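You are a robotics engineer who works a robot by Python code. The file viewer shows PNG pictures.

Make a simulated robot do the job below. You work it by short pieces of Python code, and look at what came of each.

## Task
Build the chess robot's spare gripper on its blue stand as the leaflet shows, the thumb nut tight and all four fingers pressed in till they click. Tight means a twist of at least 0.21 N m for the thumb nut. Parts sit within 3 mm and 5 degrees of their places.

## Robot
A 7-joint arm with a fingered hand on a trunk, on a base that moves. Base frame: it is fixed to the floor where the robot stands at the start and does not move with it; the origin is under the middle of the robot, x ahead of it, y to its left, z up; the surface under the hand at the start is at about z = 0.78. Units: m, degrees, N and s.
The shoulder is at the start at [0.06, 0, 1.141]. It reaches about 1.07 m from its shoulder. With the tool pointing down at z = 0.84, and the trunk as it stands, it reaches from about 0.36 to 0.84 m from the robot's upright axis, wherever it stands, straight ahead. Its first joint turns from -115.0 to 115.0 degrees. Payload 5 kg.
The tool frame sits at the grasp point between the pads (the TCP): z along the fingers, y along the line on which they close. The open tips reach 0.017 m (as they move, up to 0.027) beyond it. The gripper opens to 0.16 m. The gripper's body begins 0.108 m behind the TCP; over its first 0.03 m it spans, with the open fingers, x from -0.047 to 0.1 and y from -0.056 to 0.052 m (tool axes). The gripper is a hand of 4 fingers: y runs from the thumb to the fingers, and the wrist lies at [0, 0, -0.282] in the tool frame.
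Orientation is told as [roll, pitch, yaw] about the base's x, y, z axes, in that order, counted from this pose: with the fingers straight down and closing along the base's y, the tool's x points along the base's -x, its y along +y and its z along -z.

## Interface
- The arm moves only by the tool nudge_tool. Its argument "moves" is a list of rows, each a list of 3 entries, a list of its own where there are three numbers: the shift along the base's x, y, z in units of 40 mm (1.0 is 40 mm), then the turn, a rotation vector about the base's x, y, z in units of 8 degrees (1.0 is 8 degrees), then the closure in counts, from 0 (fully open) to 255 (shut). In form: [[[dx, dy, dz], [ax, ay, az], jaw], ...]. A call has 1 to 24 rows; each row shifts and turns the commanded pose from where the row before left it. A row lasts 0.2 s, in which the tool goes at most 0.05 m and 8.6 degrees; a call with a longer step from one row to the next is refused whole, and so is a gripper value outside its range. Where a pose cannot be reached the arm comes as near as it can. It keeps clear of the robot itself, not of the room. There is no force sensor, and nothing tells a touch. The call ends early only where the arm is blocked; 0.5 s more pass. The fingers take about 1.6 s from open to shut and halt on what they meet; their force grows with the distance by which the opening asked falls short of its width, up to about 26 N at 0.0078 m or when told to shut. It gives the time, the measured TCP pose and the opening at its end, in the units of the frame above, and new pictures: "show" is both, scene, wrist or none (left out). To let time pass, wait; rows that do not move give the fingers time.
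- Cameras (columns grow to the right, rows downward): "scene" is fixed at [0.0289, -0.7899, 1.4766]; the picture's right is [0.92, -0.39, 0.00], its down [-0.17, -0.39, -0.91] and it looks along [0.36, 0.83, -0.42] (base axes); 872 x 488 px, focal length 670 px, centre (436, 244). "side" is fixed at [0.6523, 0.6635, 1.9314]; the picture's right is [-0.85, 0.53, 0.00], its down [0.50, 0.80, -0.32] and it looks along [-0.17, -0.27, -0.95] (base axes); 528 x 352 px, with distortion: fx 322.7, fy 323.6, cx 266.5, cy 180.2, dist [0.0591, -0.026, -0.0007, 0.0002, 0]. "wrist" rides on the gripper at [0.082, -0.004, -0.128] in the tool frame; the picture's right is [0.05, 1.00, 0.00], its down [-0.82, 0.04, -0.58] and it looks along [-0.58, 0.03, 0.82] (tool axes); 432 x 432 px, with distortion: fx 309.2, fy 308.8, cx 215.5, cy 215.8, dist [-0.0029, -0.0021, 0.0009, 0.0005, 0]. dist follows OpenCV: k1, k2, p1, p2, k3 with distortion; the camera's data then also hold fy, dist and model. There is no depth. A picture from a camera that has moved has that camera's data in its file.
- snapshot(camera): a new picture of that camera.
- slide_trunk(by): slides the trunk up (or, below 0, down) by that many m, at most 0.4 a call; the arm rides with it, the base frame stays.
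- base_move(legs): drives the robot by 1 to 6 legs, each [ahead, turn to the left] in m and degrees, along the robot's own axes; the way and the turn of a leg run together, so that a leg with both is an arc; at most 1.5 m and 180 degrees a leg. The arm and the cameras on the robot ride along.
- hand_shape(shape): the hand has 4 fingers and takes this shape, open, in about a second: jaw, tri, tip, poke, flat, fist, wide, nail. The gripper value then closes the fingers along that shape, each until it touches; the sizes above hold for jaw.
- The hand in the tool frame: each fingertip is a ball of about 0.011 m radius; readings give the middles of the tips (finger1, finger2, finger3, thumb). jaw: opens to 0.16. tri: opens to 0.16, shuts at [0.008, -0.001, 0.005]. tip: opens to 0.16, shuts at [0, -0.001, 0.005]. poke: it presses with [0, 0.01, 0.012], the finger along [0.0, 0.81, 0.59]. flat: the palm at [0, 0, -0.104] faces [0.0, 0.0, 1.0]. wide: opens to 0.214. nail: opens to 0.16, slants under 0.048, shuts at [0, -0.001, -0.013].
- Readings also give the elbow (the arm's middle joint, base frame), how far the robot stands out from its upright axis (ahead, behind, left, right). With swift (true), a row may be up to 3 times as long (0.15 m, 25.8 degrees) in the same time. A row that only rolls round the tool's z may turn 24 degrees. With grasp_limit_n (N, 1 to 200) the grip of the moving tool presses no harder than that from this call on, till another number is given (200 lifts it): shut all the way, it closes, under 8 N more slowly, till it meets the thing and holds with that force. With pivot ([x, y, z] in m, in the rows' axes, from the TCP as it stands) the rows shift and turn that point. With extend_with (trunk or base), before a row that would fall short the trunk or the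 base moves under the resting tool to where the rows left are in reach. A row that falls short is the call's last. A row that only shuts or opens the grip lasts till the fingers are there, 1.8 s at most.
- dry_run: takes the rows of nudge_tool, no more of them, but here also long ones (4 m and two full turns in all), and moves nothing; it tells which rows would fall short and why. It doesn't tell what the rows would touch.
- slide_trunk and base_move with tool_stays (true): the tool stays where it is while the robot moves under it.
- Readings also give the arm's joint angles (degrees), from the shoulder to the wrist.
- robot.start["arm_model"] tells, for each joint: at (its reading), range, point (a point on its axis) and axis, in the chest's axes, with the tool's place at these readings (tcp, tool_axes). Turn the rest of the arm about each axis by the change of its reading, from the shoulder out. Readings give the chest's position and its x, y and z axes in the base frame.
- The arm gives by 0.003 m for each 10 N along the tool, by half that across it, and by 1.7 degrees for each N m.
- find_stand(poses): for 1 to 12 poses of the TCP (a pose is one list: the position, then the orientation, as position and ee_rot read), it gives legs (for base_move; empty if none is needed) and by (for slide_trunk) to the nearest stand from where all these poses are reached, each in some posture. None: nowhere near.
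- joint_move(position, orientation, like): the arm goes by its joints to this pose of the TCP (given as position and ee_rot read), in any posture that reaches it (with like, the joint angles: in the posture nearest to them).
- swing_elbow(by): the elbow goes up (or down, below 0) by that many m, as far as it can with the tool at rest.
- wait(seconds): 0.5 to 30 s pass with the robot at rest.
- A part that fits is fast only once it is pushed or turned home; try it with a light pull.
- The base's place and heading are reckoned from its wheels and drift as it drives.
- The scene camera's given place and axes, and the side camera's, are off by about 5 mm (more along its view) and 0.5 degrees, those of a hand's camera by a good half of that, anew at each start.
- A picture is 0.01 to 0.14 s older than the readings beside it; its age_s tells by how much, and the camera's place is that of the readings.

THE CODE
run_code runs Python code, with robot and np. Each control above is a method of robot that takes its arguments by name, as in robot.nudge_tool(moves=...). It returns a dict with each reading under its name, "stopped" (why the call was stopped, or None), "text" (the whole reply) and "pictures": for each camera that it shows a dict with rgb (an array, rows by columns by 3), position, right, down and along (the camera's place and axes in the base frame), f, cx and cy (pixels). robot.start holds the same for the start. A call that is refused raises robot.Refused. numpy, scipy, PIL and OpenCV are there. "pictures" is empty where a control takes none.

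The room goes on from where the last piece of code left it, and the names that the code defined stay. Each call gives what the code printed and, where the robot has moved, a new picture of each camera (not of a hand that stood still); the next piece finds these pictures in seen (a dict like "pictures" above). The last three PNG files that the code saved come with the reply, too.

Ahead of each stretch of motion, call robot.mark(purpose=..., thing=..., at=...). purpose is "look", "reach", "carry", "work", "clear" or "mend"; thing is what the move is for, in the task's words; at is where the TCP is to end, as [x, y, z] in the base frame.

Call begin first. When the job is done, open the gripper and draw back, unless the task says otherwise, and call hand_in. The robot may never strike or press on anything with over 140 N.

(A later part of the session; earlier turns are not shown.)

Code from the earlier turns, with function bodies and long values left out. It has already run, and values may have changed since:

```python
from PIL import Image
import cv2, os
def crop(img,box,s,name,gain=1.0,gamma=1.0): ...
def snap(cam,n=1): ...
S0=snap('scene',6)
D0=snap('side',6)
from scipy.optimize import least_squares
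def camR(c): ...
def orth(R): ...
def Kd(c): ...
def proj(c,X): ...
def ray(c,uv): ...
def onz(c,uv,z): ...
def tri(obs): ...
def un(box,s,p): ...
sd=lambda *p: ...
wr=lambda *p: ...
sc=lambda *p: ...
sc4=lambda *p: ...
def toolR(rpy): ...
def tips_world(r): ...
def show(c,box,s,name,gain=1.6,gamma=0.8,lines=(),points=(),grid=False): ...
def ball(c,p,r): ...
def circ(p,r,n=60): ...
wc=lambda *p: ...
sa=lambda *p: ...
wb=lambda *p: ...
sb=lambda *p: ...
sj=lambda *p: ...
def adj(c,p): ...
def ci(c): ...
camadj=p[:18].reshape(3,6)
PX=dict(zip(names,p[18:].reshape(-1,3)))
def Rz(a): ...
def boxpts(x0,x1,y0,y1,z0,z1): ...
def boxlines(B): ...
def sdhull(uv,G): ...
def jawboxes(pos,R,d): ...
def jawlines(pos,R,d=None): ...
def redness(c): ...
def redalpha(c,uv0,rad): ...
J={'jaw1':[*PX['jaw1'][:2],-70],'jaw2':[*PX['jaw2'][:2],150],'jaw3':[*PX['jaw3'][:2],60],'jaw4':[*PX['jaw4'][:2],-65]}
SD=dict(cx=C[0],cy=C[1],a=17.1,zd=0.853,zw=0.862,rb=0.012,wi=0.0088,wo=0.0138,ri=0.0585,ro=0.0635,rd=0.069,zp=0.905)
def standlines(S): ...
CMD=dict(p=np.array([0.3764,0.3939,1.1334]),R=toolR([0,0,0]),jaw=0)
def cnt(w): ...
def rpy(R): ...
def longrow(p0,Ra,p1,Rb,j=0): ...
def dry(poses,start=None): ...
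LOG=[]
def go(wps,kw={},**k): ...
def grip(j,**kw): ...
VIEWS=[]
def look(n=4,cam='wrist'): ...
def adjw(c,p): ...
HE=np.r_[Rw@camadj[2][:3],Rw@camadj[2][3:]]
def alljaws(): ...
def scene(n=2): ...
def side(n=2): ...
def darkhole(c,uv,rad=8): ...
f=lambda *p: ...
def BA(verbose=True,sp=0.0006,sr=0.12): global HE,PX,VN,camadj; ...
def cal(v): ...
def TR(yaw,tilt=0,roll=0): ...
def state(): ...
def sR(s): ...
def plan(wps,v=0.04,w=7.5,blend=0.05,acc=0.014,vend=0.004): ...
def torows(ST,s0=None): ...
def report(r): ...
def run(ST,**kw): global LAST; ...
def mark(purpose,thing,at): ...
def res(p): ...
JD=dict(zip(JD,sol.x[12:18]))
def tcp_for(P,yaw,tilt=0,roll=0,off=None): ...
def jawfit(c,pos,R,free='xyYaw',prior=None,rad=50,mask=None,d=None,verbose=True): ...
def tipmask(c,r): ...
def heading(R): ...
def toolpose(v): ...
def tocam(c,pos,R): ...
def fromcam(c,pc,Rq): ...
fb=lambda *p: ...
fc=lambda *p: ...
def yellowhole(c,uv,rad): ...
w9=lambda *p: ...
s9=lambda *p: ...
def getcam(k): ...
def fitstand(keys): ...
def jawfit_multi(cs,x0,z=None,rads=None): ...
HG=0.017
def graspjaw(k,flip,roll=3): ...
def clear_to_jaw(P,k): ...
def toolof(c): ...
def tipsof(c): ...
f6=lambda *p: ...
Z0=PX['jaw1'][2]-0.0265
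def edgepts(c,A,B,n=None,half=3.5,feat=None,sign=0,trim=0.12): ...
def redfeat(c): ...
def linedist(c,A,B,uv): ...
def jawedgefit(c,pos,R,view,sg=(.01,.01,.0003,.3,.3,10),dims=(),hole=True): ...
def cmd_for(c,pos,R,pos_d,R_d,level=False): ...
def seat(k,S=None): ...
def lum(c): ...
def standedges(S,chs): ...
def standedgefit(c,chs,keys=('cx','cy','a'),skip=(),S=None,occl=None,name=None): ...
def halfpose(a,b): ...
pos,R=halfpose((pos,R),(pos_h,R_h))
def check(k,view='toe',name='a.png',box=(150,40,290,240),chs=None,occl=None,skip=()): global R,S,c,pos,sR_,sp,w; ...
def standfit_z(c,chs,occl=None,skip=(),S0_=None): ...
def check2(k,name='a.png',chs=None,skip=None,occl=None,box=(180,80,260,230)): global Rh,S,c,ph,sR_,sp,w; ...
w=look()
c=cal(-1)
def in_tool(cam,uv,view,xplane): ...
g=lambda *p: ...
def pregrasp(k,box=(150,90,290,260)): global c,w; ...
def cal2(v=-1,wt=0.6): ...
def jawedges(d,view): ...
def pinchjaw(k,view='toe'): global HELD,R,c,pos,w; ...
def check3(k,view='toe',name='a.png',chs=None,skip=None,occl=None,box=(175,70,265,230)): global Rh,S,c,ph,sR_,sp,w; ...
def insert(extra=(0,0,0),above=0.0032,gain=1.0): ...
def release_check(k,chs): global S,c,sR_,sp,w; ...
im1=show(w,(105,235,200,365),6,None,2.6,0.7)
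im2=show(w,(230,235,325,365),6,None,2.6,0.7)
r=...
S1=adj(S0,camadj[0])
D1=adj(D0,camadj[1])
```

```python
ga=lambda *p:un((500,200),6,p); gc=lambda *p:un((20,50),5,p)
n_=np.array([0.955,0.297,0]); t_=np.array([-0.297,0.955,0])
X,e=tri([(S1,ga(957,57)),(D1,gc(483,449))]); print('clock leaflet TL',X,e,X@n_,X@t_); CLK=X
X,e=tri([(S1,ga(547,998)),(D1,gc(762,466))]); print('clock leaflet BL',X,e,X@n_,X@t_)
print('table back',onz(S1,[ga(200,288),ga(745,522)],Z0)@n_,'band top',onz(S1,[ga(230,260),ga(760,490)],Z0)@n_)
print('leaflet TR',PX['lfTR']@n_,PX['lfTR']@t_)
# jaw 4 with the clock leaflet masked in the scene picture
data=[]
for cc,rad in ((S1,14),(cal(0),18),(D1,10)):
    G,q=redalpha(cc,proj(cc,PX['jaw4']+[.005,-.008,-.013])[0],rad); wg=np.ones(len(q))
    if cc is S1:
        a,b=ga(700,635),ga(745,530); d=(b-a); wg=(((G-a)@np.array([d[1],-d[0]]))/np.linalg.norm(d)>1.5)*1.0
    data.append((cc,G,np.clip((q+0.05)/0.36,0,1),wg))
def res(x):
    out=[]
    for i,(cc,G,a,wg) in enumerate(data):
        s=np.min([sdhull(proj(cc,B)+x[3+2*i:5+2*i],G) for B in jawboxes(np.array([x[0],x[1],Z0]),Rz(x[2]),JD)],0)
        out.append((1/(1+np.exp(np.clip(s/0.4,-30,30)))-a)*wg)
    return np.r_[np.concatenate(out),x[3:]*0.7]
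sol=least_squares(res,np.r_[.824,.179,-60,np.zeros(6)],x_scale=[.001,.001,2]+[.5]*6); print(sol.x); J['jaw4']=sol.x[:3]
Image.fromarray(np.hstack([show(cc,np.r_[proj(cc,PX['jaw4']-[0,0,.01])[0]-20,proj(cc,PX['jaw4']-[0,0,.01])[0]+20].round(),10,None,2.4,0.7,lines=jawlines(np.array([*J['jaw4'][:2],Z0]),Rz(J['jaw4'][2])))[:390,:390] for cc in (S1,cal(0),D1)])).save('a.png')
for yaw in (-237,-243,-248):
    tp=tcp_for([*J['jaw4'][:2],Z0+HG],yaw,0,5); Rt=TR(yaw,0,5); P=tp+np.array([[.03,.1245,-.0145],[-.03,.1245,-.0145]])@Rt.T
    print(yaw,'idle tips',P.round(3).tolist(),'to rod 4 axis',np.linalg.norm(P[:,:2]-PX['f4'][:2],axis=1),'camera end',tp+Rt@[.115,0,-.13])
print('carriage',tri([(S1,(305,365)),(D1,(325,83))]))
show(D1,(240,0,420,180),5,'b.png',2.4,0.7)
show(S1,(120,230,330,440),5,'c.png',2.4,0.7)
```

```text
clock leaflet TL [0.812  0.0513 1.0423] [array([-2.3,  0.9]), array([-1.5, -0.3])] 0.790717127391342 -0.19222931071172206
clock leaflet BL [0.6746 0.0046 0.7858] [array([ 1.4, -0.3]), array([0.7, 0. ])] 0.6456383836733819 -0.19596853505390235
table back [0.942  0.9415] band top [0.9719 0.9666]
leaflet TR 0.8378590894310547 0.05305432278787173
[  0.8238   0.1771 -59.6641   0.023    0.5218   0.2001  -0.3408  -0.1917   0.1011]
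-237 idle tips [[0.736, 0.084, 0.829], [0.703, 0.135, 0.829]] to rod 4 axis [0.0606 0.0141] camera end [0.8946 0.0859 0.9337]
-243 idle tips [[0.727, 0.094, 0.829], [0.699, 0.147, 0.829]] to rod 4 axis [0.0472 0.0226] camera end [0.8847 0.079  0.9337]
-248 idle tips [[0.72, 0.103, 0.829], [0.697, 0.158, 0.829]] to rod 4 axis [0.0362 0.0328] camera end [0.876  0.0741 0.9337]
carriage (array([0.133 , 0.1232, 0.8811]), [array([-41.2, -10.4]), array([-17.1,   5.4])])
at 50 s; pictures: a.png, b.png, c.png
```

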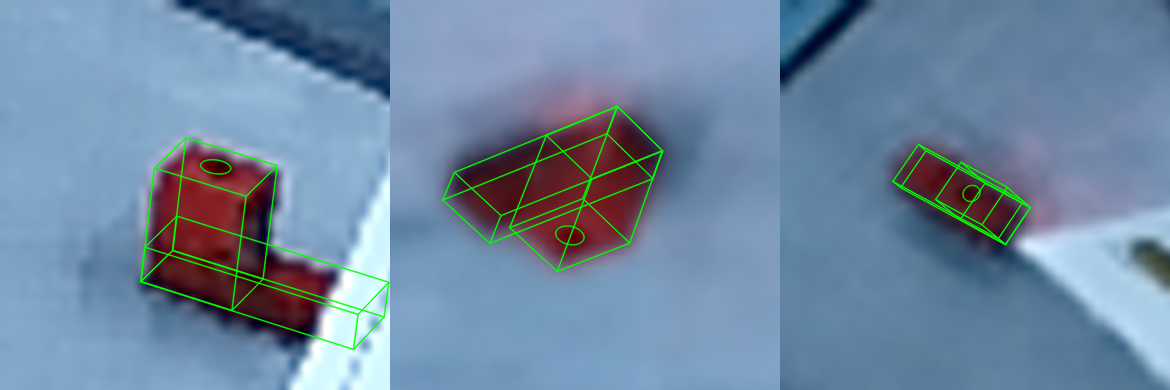

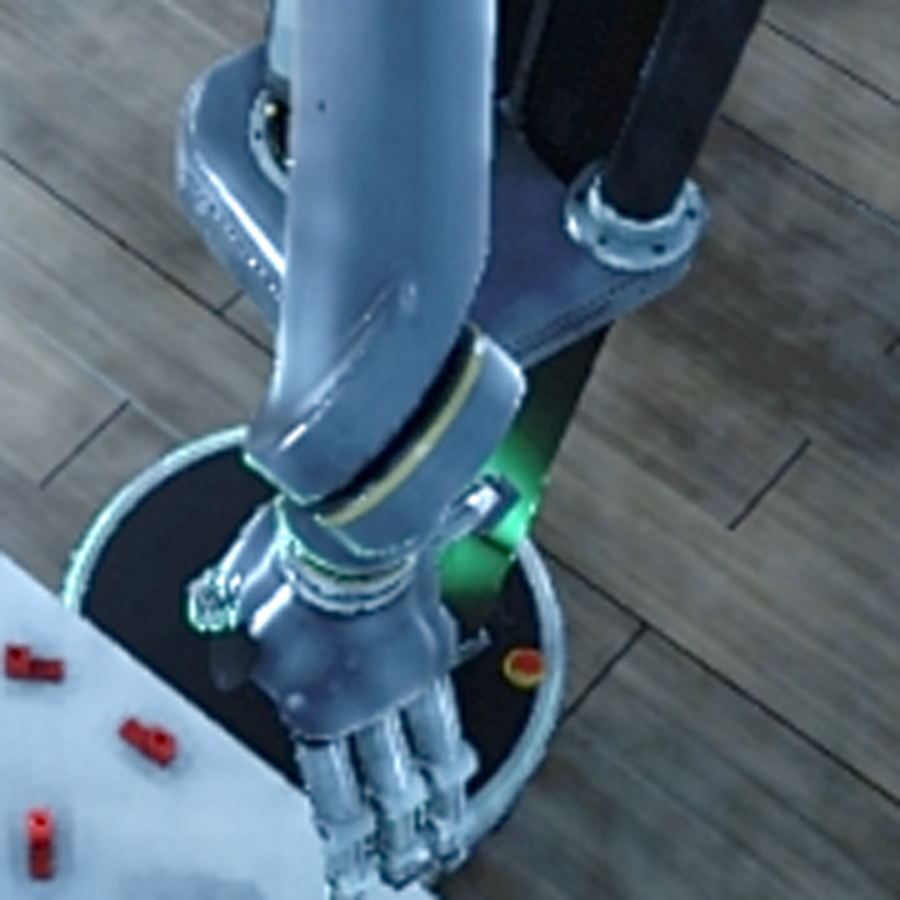

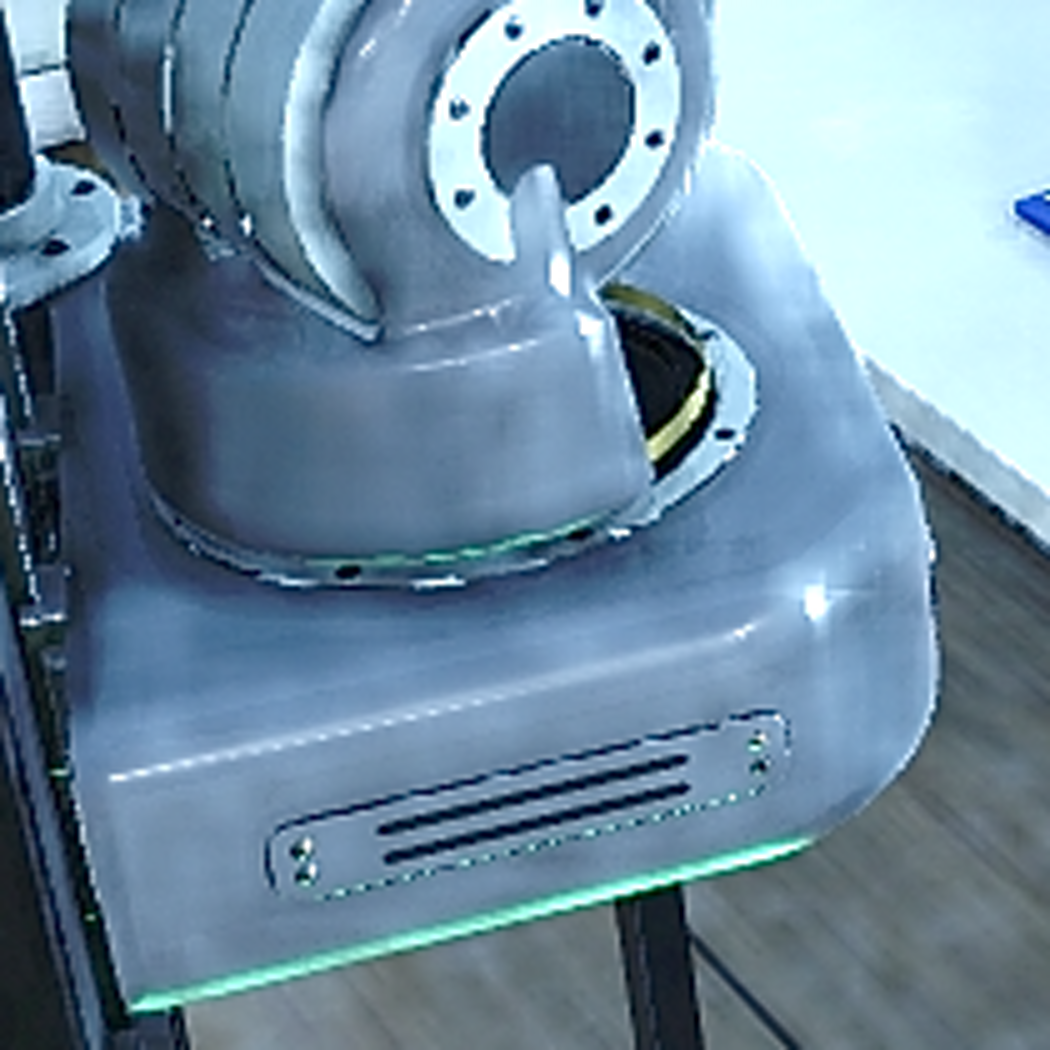

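```python
for uv in [(378,398),(256,461)]:
    X=onz(S1,uv,0.0); print('leg',X,X@n_,X@t_)
gb=lambda *p:un((240,0),5,p)
for z in (0.2,0.3): print(z,np.linalg.norm(onz(D1,[gb(65,600),gb(565,650),gb(130,465),gb(470,845)],z)[:,:2],axis=1))
show(S0,(200,300,520,488),4,'a.png',3.5,0.7)
r=robot.find_stand(poses=[[.8238,.177,.804,5,0,116],[.8,.18,.96,5,0,116],[.54,.80,.80,0,0,50],[.39,.484,1.0,0,0,0],[.549,.085,.9,0,0,0],[.422,.544,.885,5,0,107]]); print(r['text'])
```

```text
leg [ 0.6043  1.0427 -0.    ] 0.8867458625096593 0.816287406139675
leg [0.1577 0.8984 0.    ] 0.4174205175239555 0.8111674542016135
0.2 [0.3014 0.3088 0.3428 0.2974]
0.3 [0.2867 0.2819 0.2923 0.3174]
legs: [[0.0, 56.3], [0.2704, 0.0], [0.0, -56.3]]
by: 0.0
at 50 s; pictures: scene, wrist, side, a.png
```

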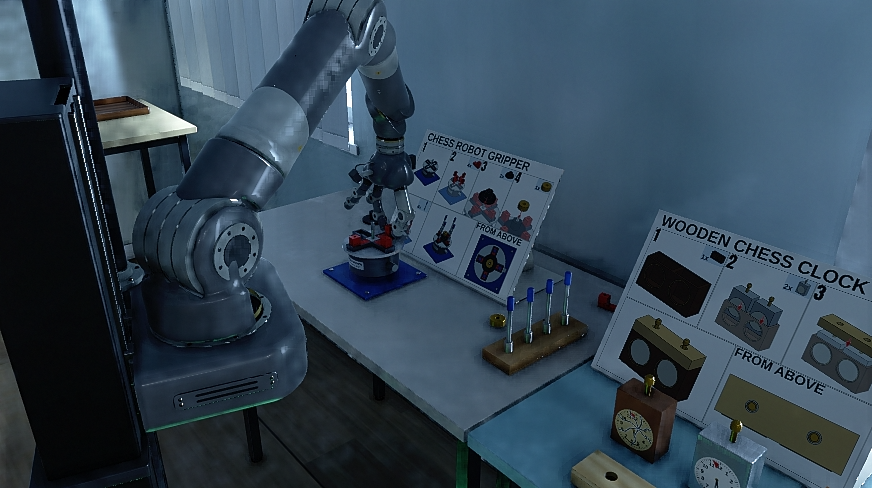

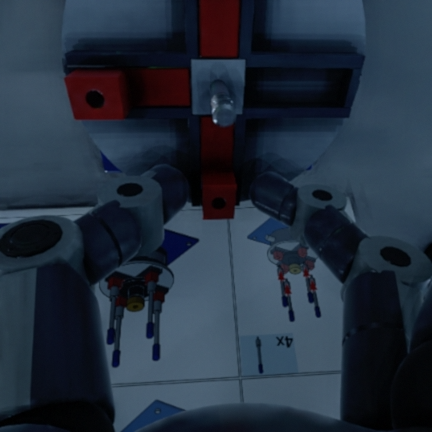

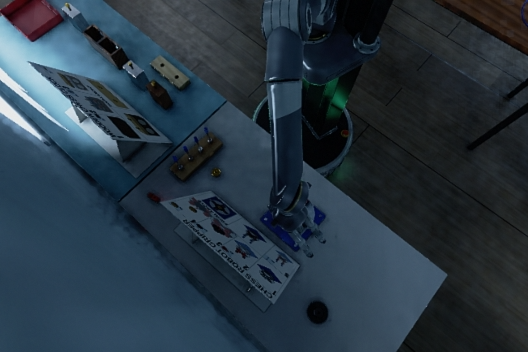

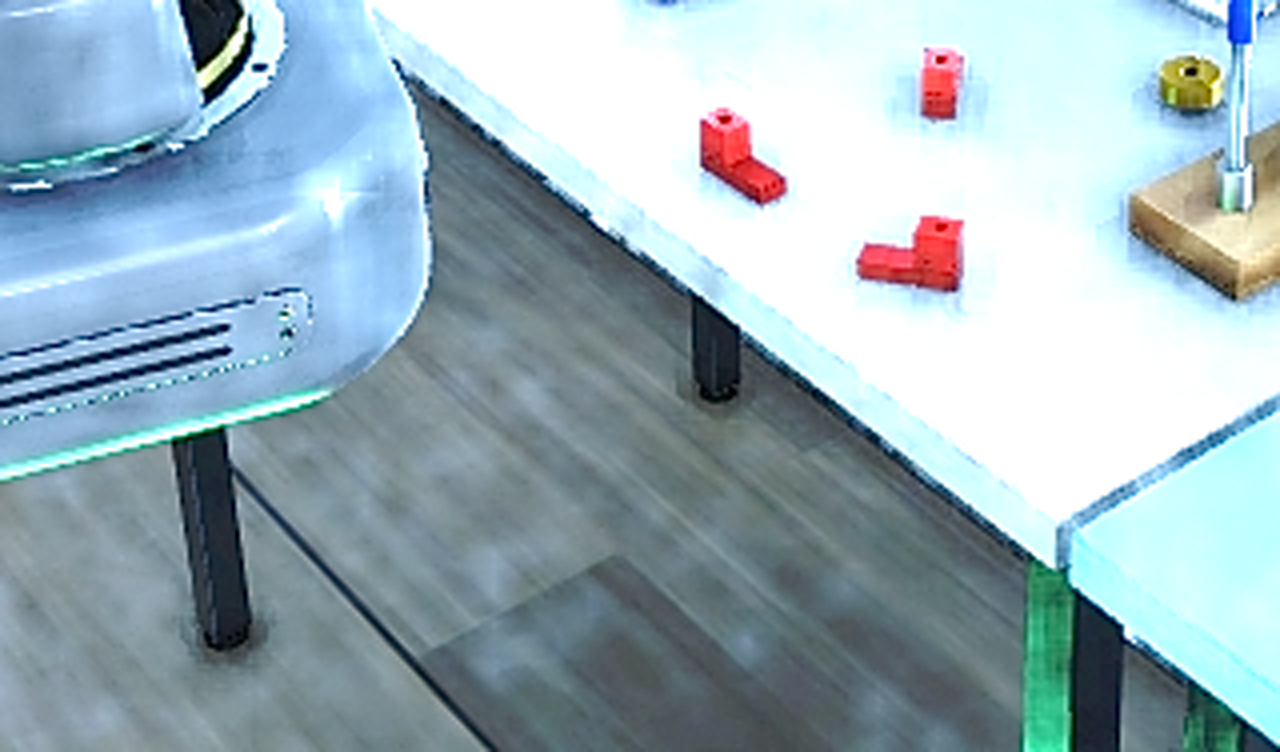

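```python
SW=dict(SD)  # the stand in the start frame
mark('reach','fourth red jaw',[0.823,0.176,0.804])
ST=plan([dict(dp=[0,0,0.07],blend=0.025),dict(p=[0.55,0.24,0.99],yaw=-135,roll=5)],blend=0.05,acc=0.014,vend=0.003,w=8.3); print(len(ST))
r=robot.dry_run(moves=torows(ST[:24])); print(r['text'])
if r['text'].startswith('every'):
    r=run(ST)
    wb_=look(); sb_=snap('scene',3); db_=snap('side',3)
    r=robot.base_move(legs=[[0,74.7],[0.228,0],[0,-60]],tool_stays=True); print(r['text']); LAST=r
    wa_=look()
```

```text
22
every row is in reach
fingertips at the last pose, as now bent (base frame): [[0.656, 0.176, 1.014], [0.568, 0.222, 0.987], [0.616, 0.132, 1.016], [0.531, 0.259, 0.985]]
t 55.3 pos [0.5499, 0.2393, 0.9909] rot [5.0, 0.1, -134.9] err mm [-0.1 -0.7  0.9] deg [ 0.07 -0.07  0.1 ] w 0.0298 stopped None
   tips [0.0, 0.025, 0.0065] [0.0001, -0.0288, 0.0033] joints [-38.0, 25.4, -11.8, 101.8, -15.8, 60.4, 55.7] chest [0.0005, 0.0003, 1.1399]
clock: 79.7
position: [0.5579, 0.2397, 0.9913]
ee_rot: [4.9, -0.4, -135.2]
width: 0.0298
shape: tip
fingertips: [[0.03, 0.1248, -0.0146], [0.0, 0.025, 0.0065], [-0.0304, 0.1245, -0.0142], [0.0001, -0.0288, 0.0033]]
joint angles: [-5.6, 10.3, -18.5, 124.0, -14.0, 50.3, 34.6]
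elbow: [0.2327, 0.26, 1.5128]
trunk travel left (down, up): [-0.75, 0.24]
robot x, y, heading: [0.0726, 0.2182, 14.6]
stands out: [0.583, 0.302, 0.345, 0.345]
chest position: [0.0694, 0.2201, 1.1404]
chest axes: [[0.968, 0.2509, 0.0001], [-0.2509, 0.968, -0.0001], [-0.0001, 0.0001, 1.0]]
at 80 s; pictures: scene, wrist, side
```

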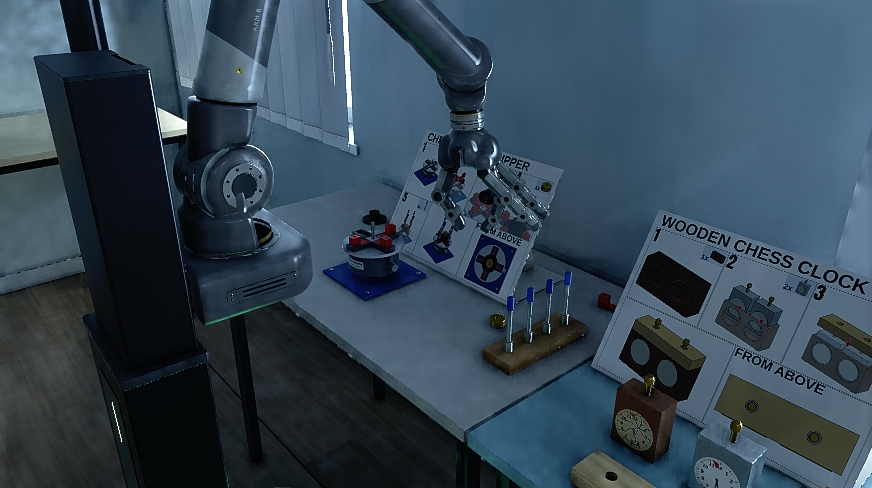

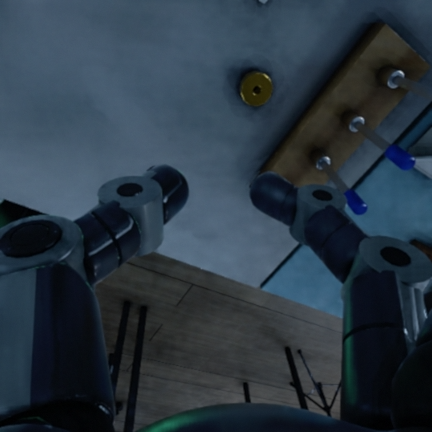

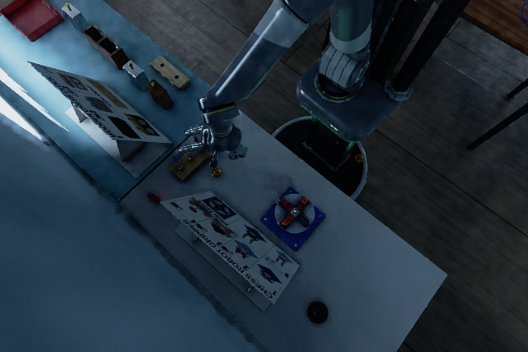

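```python
vb=len(VIEWS)-2; va=len(VIEWS)-1
cb=cal2(vb); ca=adjw(wa_,HE)
pt,Rt=toolof(wa_); print(pt,rpy(Rt),LAST['position'])
g1=np.clip(lum(wb_)*2,0,255).astype(np.uint8); g2=np.clip(lum(wa_)*2,0,255).astype(np.uint8)
feats={'nut':(PX['nut']),'f2':np.r_[PX['f2'][:2],0.815],'f3':np.r_[PX['f3'][:2],0.815],'f4':np.r_[PX['f4'][:2],0.815],'f2t':PX['f2']-[0,0,.01],'f3t':PX['f3']-[0,0,.01],'rackFL':np.array([.7115,.167,.80]),'corner':np.array([.400,-.055,.782])}
P0=np.float32([proj(cb,x)[0] for x in feats.values()]).reshape(-1,1,2); Pg=np.float32([proj(ca,x)[0] for x in feats.values()]).reshape(-1,1,2)
P1,st,er=cv2.calcOpticalFlowPyrLK(g1,g2,P0,Pg.copy(),winSize=(21,21),maxLevel=2,flags=cv2.OPTFLOW_USE_INITIAL_FLOW)
for k,a,b,g_ in zip(feats,P0[:,0],P1[:,0],Pg[:,0]): print(k,a,b,b-g_)
Image.fromarray(np.hstack([show(cb,(200,0,432,310),3,None,2.4,0.7,points=list(feats.values())),show(ca,(200,0,432,310),3,None,2.4,0.7,points=list(feats.values()))])).save('a.png')
Xs=np.array(list(feats.values())); pc=np.array([.55,.24,0])
def res(x): return (proj(ca,(Xs-pc)@Rz(x[2]).T+pc+[x[0],x[1],x[3]])-P1[:,0]).ravel()
sol=least_squares(res,[0,0,0,0],x_scale=[.001,.001,.1,.001],loss='cauchy',f_scale=0.5); print(sol.x,sol.fun.reshape(-1,2).round(1).tolist())
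DR=sol.x.copy()
def W2O(X): return (np.array(X)-pc)@Rz(DR[2]).T+pc+[DR[0],DR[1],0]
def O2W(X): return (np.array(X)-pc-[DR[0],DR[1],0])@Rz(DR[2])+pc
```

```text
[0.5566 0.2396 0.9892] [   4.8373   -0.3284 -135.2123] [0.5579, 0.2397, 0.9913]
nut [256.7969  94.6339] [256.5225  91.1592] [ 4.3614 -6.3541]
f2 [319.4561 164.5342] [320.1764 160.7509] [ 4.6336 -5.8031]
f3 [351.9562 126.5791] [351.512  122.4678] [ 3.8864 -6.2938]
f4 [389.5177  83.7605] [389.8672  78.9444] [ 5.0403 -7.0526]
f2t [354.0696 207.3249] [354.3615 203.7734] [ 5.6721 -6.6139]
f3t [398.7629 162.7755] [396.5617 155.5081] [  3.8532 -10.7789]
rackFL [382.4756  30.5401] [383.2464  25.6417] [ 5.8184 -7.1856]
corner [258.1139 292.0799] [258.913  289.2262] [ 2.4615 -3.0823]
[ 0.0072  0.0013 -0.025  -0.0018] [[0.0, -0.2], [-0.4, 0.2], [0.8, 0.2], [0.2, 0.2], [-0.2, -0.1], [2.5, 3.2], [-0.3, -0.2], [0.1, -0.3]]
at 80 s; pictures: a.png
```

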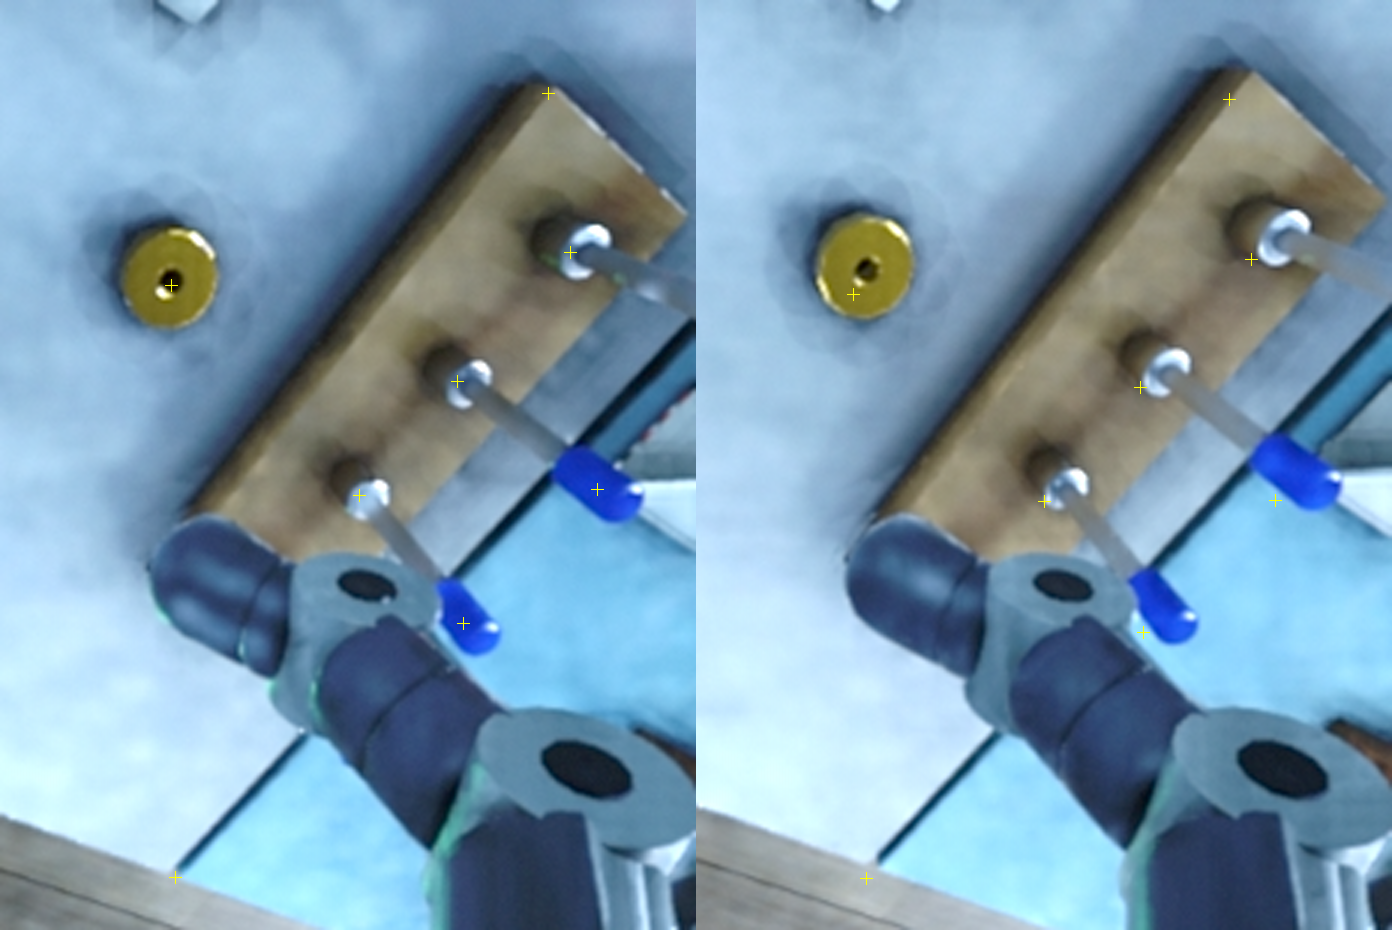

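```python
DR[2]=0
CMD.update(p=np.array([0.5570,0.2396,0.9900]),yaw=-135.2,tilt=-0.3,roll=4.85); CMD['R']=sR(state())
PO={k:W2O(v) for k,v in PX.items()}
SD.update(zip(('cx','cy'),W2O([0.4368,0.4984,0])[:2]))
J['jaw4'][:2]=W2O([*J['jaw4'][:2],0])[:2]
def toO(c):
    c=dict(c); R=orth(camR(c))@Rz(DR[2]).T; c['right'],c['down'],c['along']=R; c['position']=W2O(c['position']); return c
def scene(n=2): return toO(adj(snap('scene',n),camadj[0]))
def side(n=2): return toO(adj(snap('side',n),camadj[1]))
def seg(a,b,r,n=6): return [np.r_[np.array(a)+(np.array(b)-a)*t,r] for t in np.linspace(0,1,n)]
def handspheres(op=0.03):
    h=(op-0.03)/2; H=[[0.092,-0.004,-0.135,0.025],[0.06,0,-0.14,0.012],[0,0,-0.282,0.06],[0,0,-0.2,0.04],[0,0,-0.135,0.055],[-0.05,0,-0.14,0.02],[0,-0.035,-0.115,0.03]]
    H+=seg([0,-0.05,-0.1],[0,-0.062-h*.6,-0.052],0.015)+seg([0,-0.062-h*.6,-0.052],[0,-0.039-h,-0.018],0.0135)+seg([0,-0.039-h,-0.018],[0,-0.028-h,0.004],0.012,3)
    H+=seg([0,0.04,-0.1],[0,0.057+h*.6,-0.051],0.013)+seg([0,0.057+h*.6,-0.051],[0,0.043+h,-0.012],0.012)+seg([0,0.043+h,-0.012],[0,0.025+h,0.0065],0.011,3)
    for x in (0.03,-0.03): H+=seg([x,0.04,-0.1],[x,0.088,-0.058],0.013)+seg([x,0.088,-0.058],[x,0.1245,-0.0145],0.012)
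    return np.array(H)
def d_rect(P,o,u,v):
    lu,lv=np.linalg.norm(u),np.linalg.norm(v); u=u/lu; v=v/lv; q=P-o
    a=np.clip(q@u,0,lu); b=np.clip(q@v,0,lv); return np.linalg.norm(q-a[:,None]*u-b[:,None]*v,axis=1)
def d_rod(P,xy,z0,z1,r): return np.hypot(np.linalg.norm(P[:,:2]-xy,axis=1),np.maximum(np.maximum(z0-P[:,2],P[:,2]-z1),0))-r
RODS={k:(PO[k][:2],0.80,0.907,0.006) for k in ('f1','f2','f3','f4')}
def clearance(ST,ignore=()):
    out={}
    ST=np.vstack([state(),ST]); ST=np.vstack([ST[i]+(ST[i+1]-ST[i])*t for i in range(len(ST)-1) for t in (0.25,0.5,0.75,1)])
    for i,s in enumerate(ST):
        H=handspheres(max(0.16*(1-s[5]/255),0.012)); P=s[:3]+H[:,:3]@sR(s).T
        D={'leaflet':d_rect(P,PO['lfBR'],PO['lfBL']-PO['lfBR'],PO['lfTR']-PO['lfBR']),
           'clock':d_rect(P,W2O([.6746,.0046,.7858]),-t_*0.42,CLK-[.6746,.0046,.7858]),
           'wall':0.945-O2W(P)@n_,'post':d_rod(P,[SD['cx'],SD['cy']],0.86,0.907,0.004),'disc':d_rod(P,[SD['cx'],SD['cy']],0.78,0.80,0.068)}
        D['disc']=np.hypot(np.maximum(np.linalg.norm(P[:,:2]-[SD['cx'],SD['cy']],axis=1)-0.068,0),np.maximum(P[:,2]-0.861,0))
        for k in range(4): D['tower%d'%k]=d_rod(P,seat(k)[0][:2],0.86,0.878,0.012)
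        for k,v in RODS.items(): D[k]=d_rod(P,*v)
        for k,d in D.items():
            d=d-H[:,3]; j=d.argmin()
            if k not in ignore and (k not in out or d[j]<out[k][0]): out[k]=(d[j],i//4,j)
    print('clearance mm (row, sphere):',{k:(round(v[0]*1000),v[1],int(v[2])) for k,v in out.items() if v[0]<0.06})
    return min(v[0] for v in out.values())
yaw=-244; tp=tcp_for([*J['jaw4'][:2],Z0+HG],yaw,0,5)+Rz(J['jaw4'][2])@[0.001,0,0]; print(tp)
ST=plan([dict(p=[0.70,0.155,0.99],yaw=-225,tilt=0,roll=5),dict(p=[tp[0],tp[1],0.985],yaw=yaw,blend=0.03),dict(p=[tp[0]+0.003,tp[1]+0.002,0.915])],acc=0.012,vend=0.002,w=8.0); print(len(ST))
m=clearance(ST)
r=robot.dry_run(moves=torows(ST)); print(r['text'])
s=ST[-1].copy(); s[:3]=tp; clearance(np.array([ST[-1]+(s-ST[-1])*t for t in np.linspace(0,1,8)]),ignore=('leaflet',))
```

```text
[0.8301 0.1769 0.8042]
19
clearance mm (row, sphere): {'leaflet': (59, 18, 5), 'clock': (58, 18, 48), 'wall': (19, 18, 2), 'f3': (59, 18, 60), 'f4': (25, 18, 60)}
every row is in reach
fingertips at the last pose, as now bent (base frame): [[0.737, 0.098, 0.942], [0.812, 0.168, 0.913], [0.71, 0.152, 0.942], [0.859, 0.191, 0.91]]
clearance mm (row, sphere): {'clock': (57, 0, 48), 'wall': (19, 0, 2), 'f3': (36, 0, 60), 'f4': (6, 7, 60)}
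at 80 s; pictures: scene, wrist, side
```

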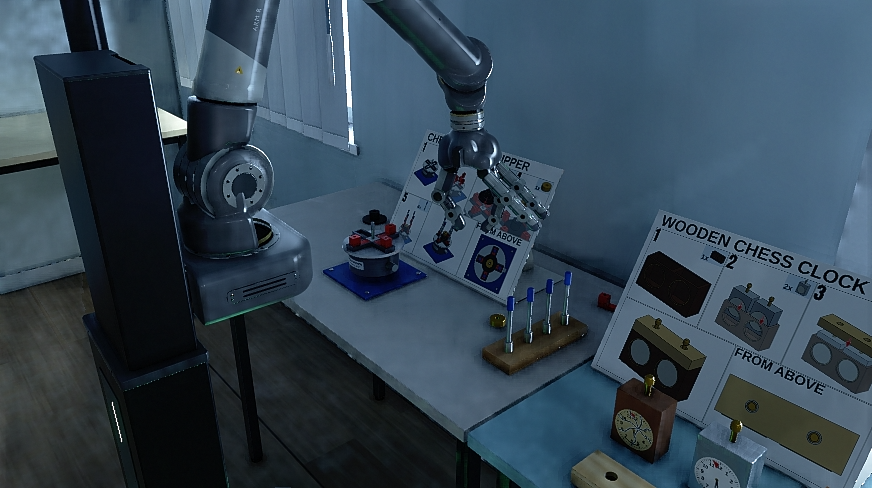

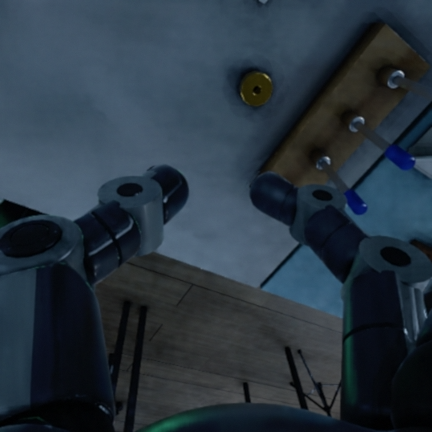

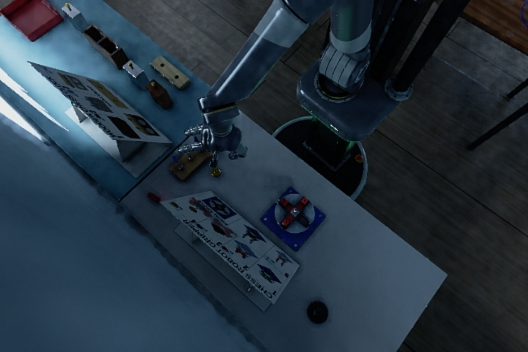

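```python
r=run(ST)
w=look(); c=cal2(); pt,Rt=toolof(w); print('tool by camera',pt-CMD['p'])
x=jawfit_multi([c],J['jaw4']); print(x,J['jaw4'])
hu=darkhole(c,proj(c,[*x[:2],Z0+JD['ht']])[0],7)[0]; print(onz(c,hu,Z0+JD['ht']))
ctr=proj(c,[*x[:2],Z0])[0]
show(c,(ctr[0]-60,ctr[1]-60,ctr[0]+60,ctr[1]+60),7,'a.png',2.6,0.7,lines=jawlines(np.array([*x[:2],Z0]),Rz(x[2])))
s=scene(3); tw=tipsof(w)
show(s,(500,130,680,340),5,'b.png',2.0,0.7,lines=[ball(s,p,0.011) for p in tw],points=[PO['f4']])
```

```text
t 83.9 pos [0.8339, 0.1797, 0.9146] rot [4.8, 0.0, 115.8] err mm [ 0.8  0.8 -0.4] deg [ 0.09 -0.18 -0.2 ] w 0.0299 stopped None
   tips [0.0, 0.025, 0.0065] [0.0001, -0.0288, 0.0033] joints [3.4, 62.6, -34.2, 53.6, 2.0, 89.3, 111.6] chest [0.0697, 0.22, 1.1404]
tool by camera [0.0017 0.0004 0.0004]
[  0.8352   0.1789 -64.394 ] [  0.831    0.1784 -59.6641]
[0.8354 0.1786 0.8087]
at 84 s; pictures: scene, wrist, side, a.png, b.png
```

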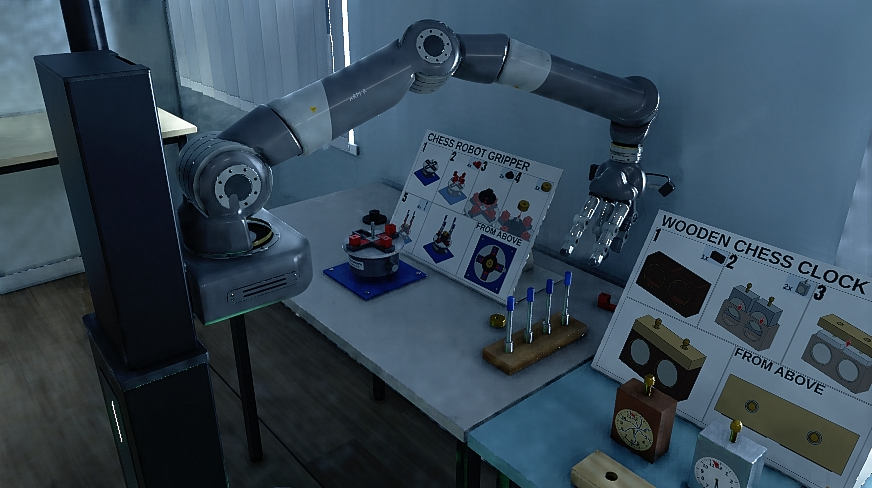

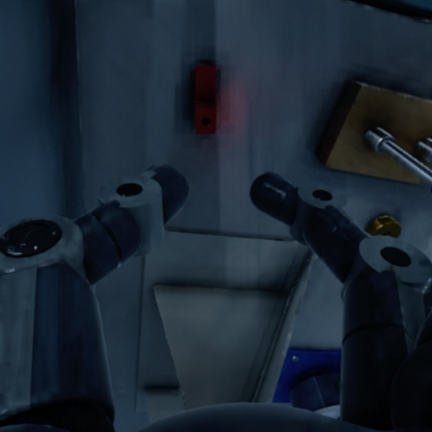

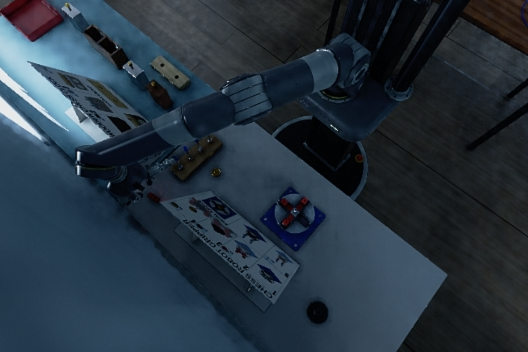

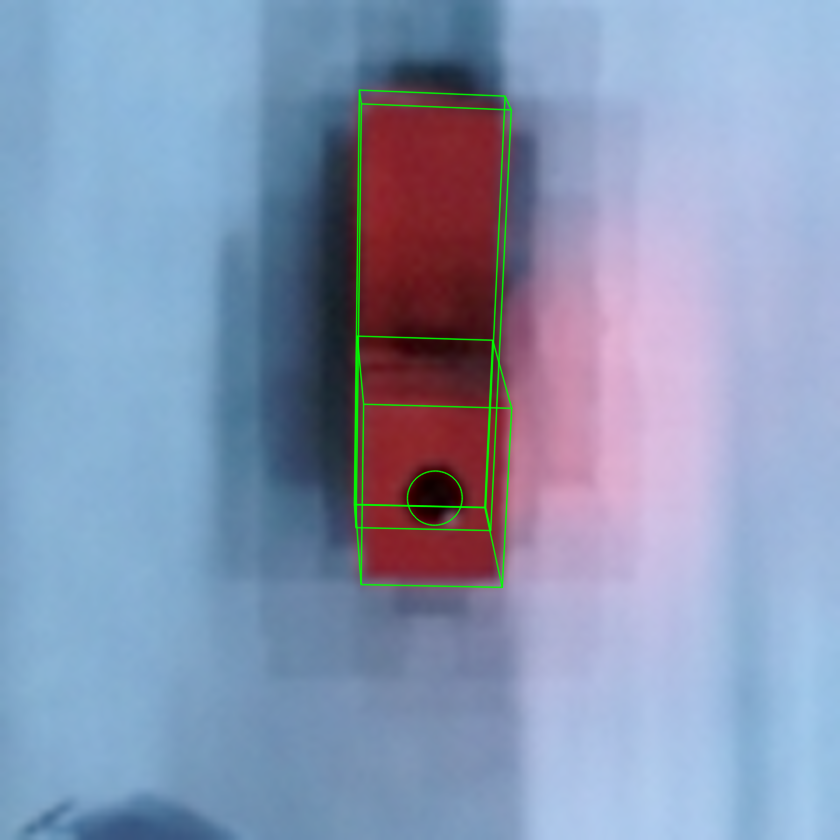

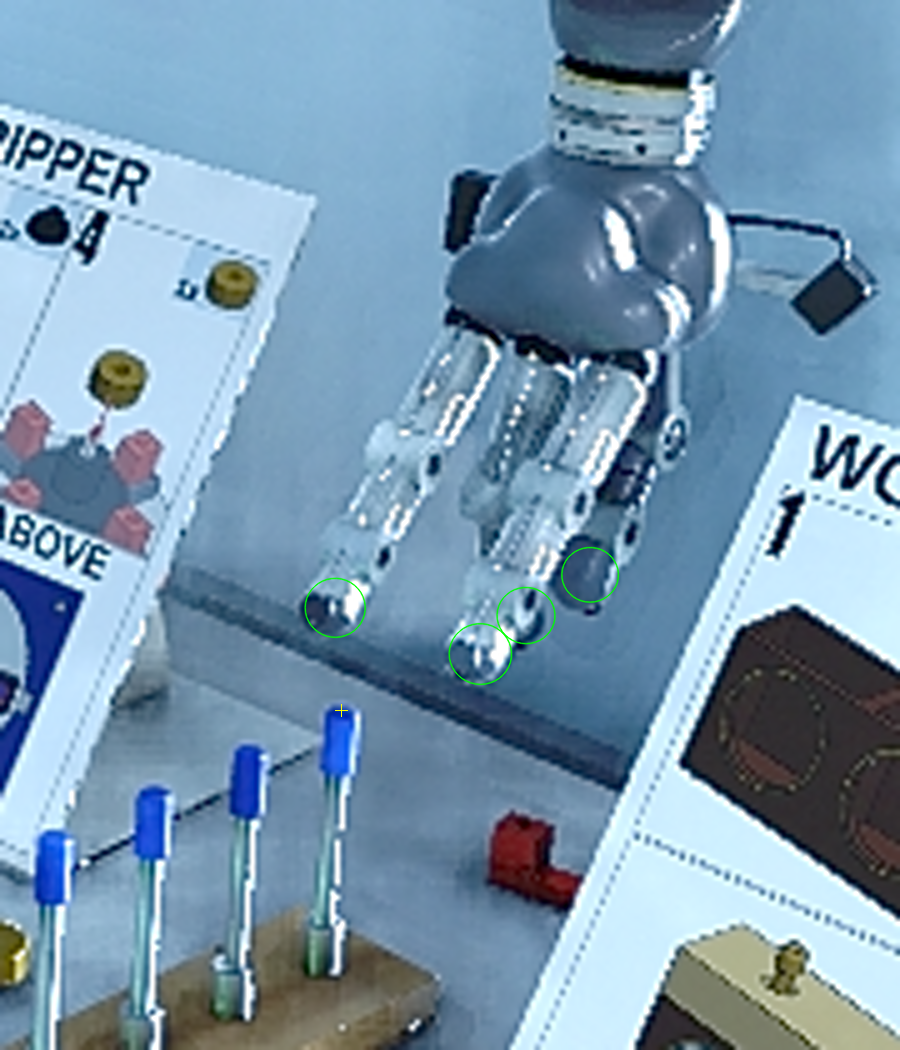

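```python
J['jaw4']=np.array([0.8352,0.1787,-64.4])
tp=tcp_for([*J['jaw4'][:2],Z0+HG],-244.6,0,5)+Rz(J['jaw4'][2])@[0.001,0,0]-[0.0004,0.0002,0]
ST=plan([dict(p=tp,yaw=-244.6)],v=0.025,acc=0.007,vend=0.002); clearance(ST)
r=run(ST); pregrasp('jaw4')
s=scene(3); tw=tipsof(w); print(tw)
show(s,(500,230,680,360),6,'b.png',2.0,0.7,lines=[ball(s,p,0.011) for p in tw],points=[PO['f4']])
```

```text
clearance mm (row, sphere): {'leaflet': (58, 1, 5), 'clock': (58, 1, 48), 'wall': (19, 7, 2), 'f3': (51, 2, 60), 'f4': (8, 7, 60)}
t 85.9 pos [0.835, 0.1773, 0.8051] rot [5.0, -0.1, 115.4] err mm [1.2 0.4 0.9] deg [ 0.09  0.04 -0.  ] w 0.0299 stopped None
   tips [0.0, 0.025, 0.0065] [0.0001, -0.0288, 0.0033] joints [4.6, 71.4, -32.1, 52.8, 8.1, 79.3, 115.4] chest [0.0696, 0.22, 1.1404]
hole px (array([218.8572, 203.0076]), np.float64(6.393753510589489)) (centred: about 219, 203)
[[0.7378 0.0969 0.8299]
 [0.8132 0.1659 0.8005]
 [0.7122 0.1516 0.8296]
 [0.8619 0.1889 0.7992]]
at 86 s; pictures: scene, wrist, side, a.png, b.png
```

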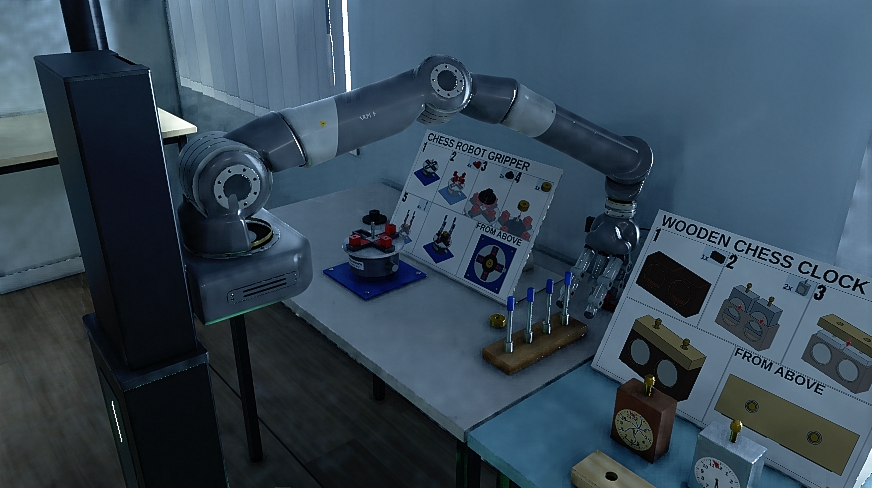

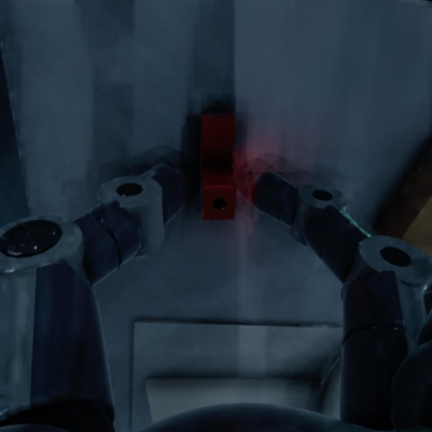

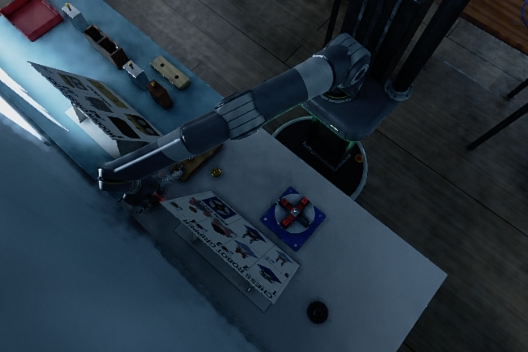

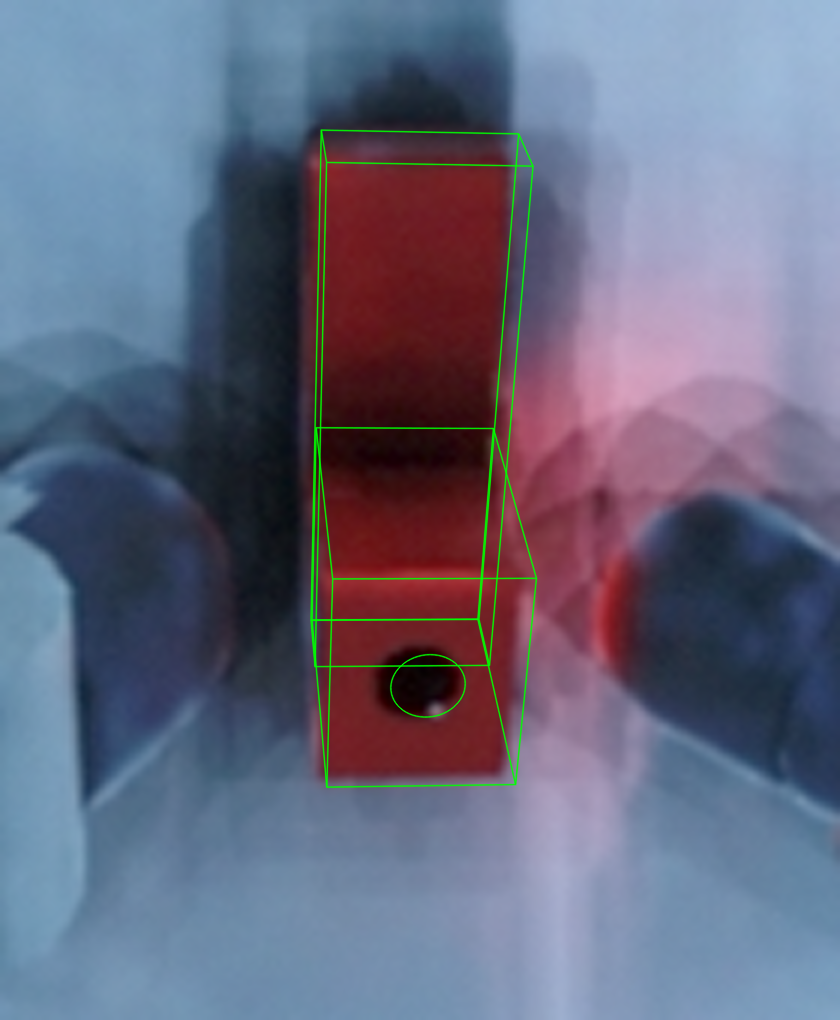

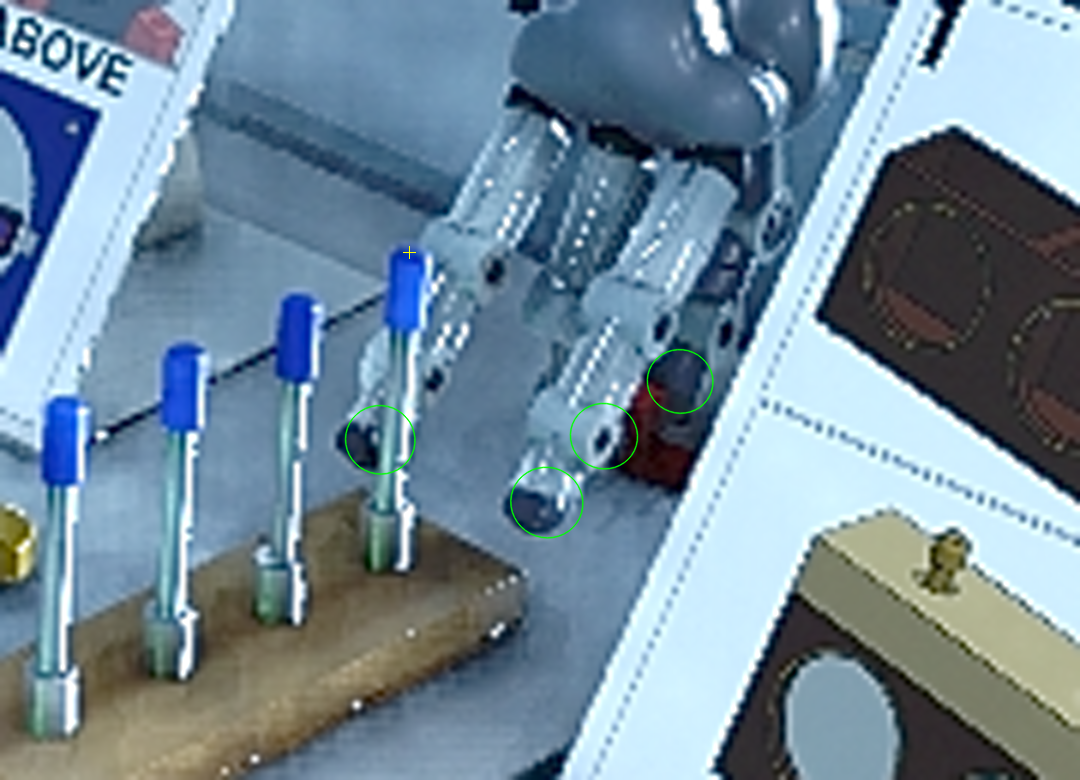

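```python
r=pinchjaw('jaw4')
sp,sR_=seat(1); tp,yaw=cmd_for(c,pos,R,sp,sR_); print(tp,yaw)
hov=SD['zw']-SD['zd']+0.006
ST=plan([dict(p=[CMD['p'][0],CMD['p'][1],0.98],blend=0.04),dict(p=[0.64,0.145,0.985],blend=0.09),dict(p=[tp[0],tp[1],0.955],yaw=yaw,blend=0.02),dict(p=tp+[0,0,hov])],v=0.046,acc=0.010,vend=0.002); print(len(ST))
m=clearance(ST)
r=robot.dry_run(moves=torows(ST[np.unique(np.linspace(0,len(ST)-1,24).round().astype(int))])); print(r['text'])
```

```text
t 87.4 pos [0.8349, 0.1773, 0.805] rot [5.0, 0.0, 115.4] err mm [1.1 0.4 0.8] deg [ 0. -0. -0.] w 0.012 stopped None
   tips [-0.0006, 0.015, 0.0061] [0.0007, -0.0187, 0.0043] joints [4.5, 71.4, -32.1, 52.8, 8.1, 79.3, 115.4] chest [0.0697, 0.22, 1.1404]
jaw change [-0.04 -0.06 -0.22] [0.08 0.02 0.97] edges [0.26, -0.12, 0.25, -0.35, 0.05] hole [ 0.11 -0.19]
[0.8345 0.1784 0.7818] -63.42534964767418
[0.4289 0.5446 0.8837] -254.1746503523258
23
clearance mm (row, sphere): {'clock': (57, 4, 48), 'wall': (19, 0, 2), 'post': (32, 18, 36), 'disc': (20, 22, 21), 'tower0': (34, 22, 21), 'tower1': (-1, 22, 21), 'tower2': (36, 22, 35), 'tower3': (55, 17, 36), 'f3': (51, 0, 60), 'f4': (8, 0, 60)}
every row is in reach
fingertips at the last pose, as now bent (base frame): [[0.331, 0.485, 0.916], [0.415, 0.541, 0.895], [0.313, 0.543, 0.916], [0.448, 0.55, 0.894]]
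at 87 s; pictures: scene, wrist, side, c.png
```

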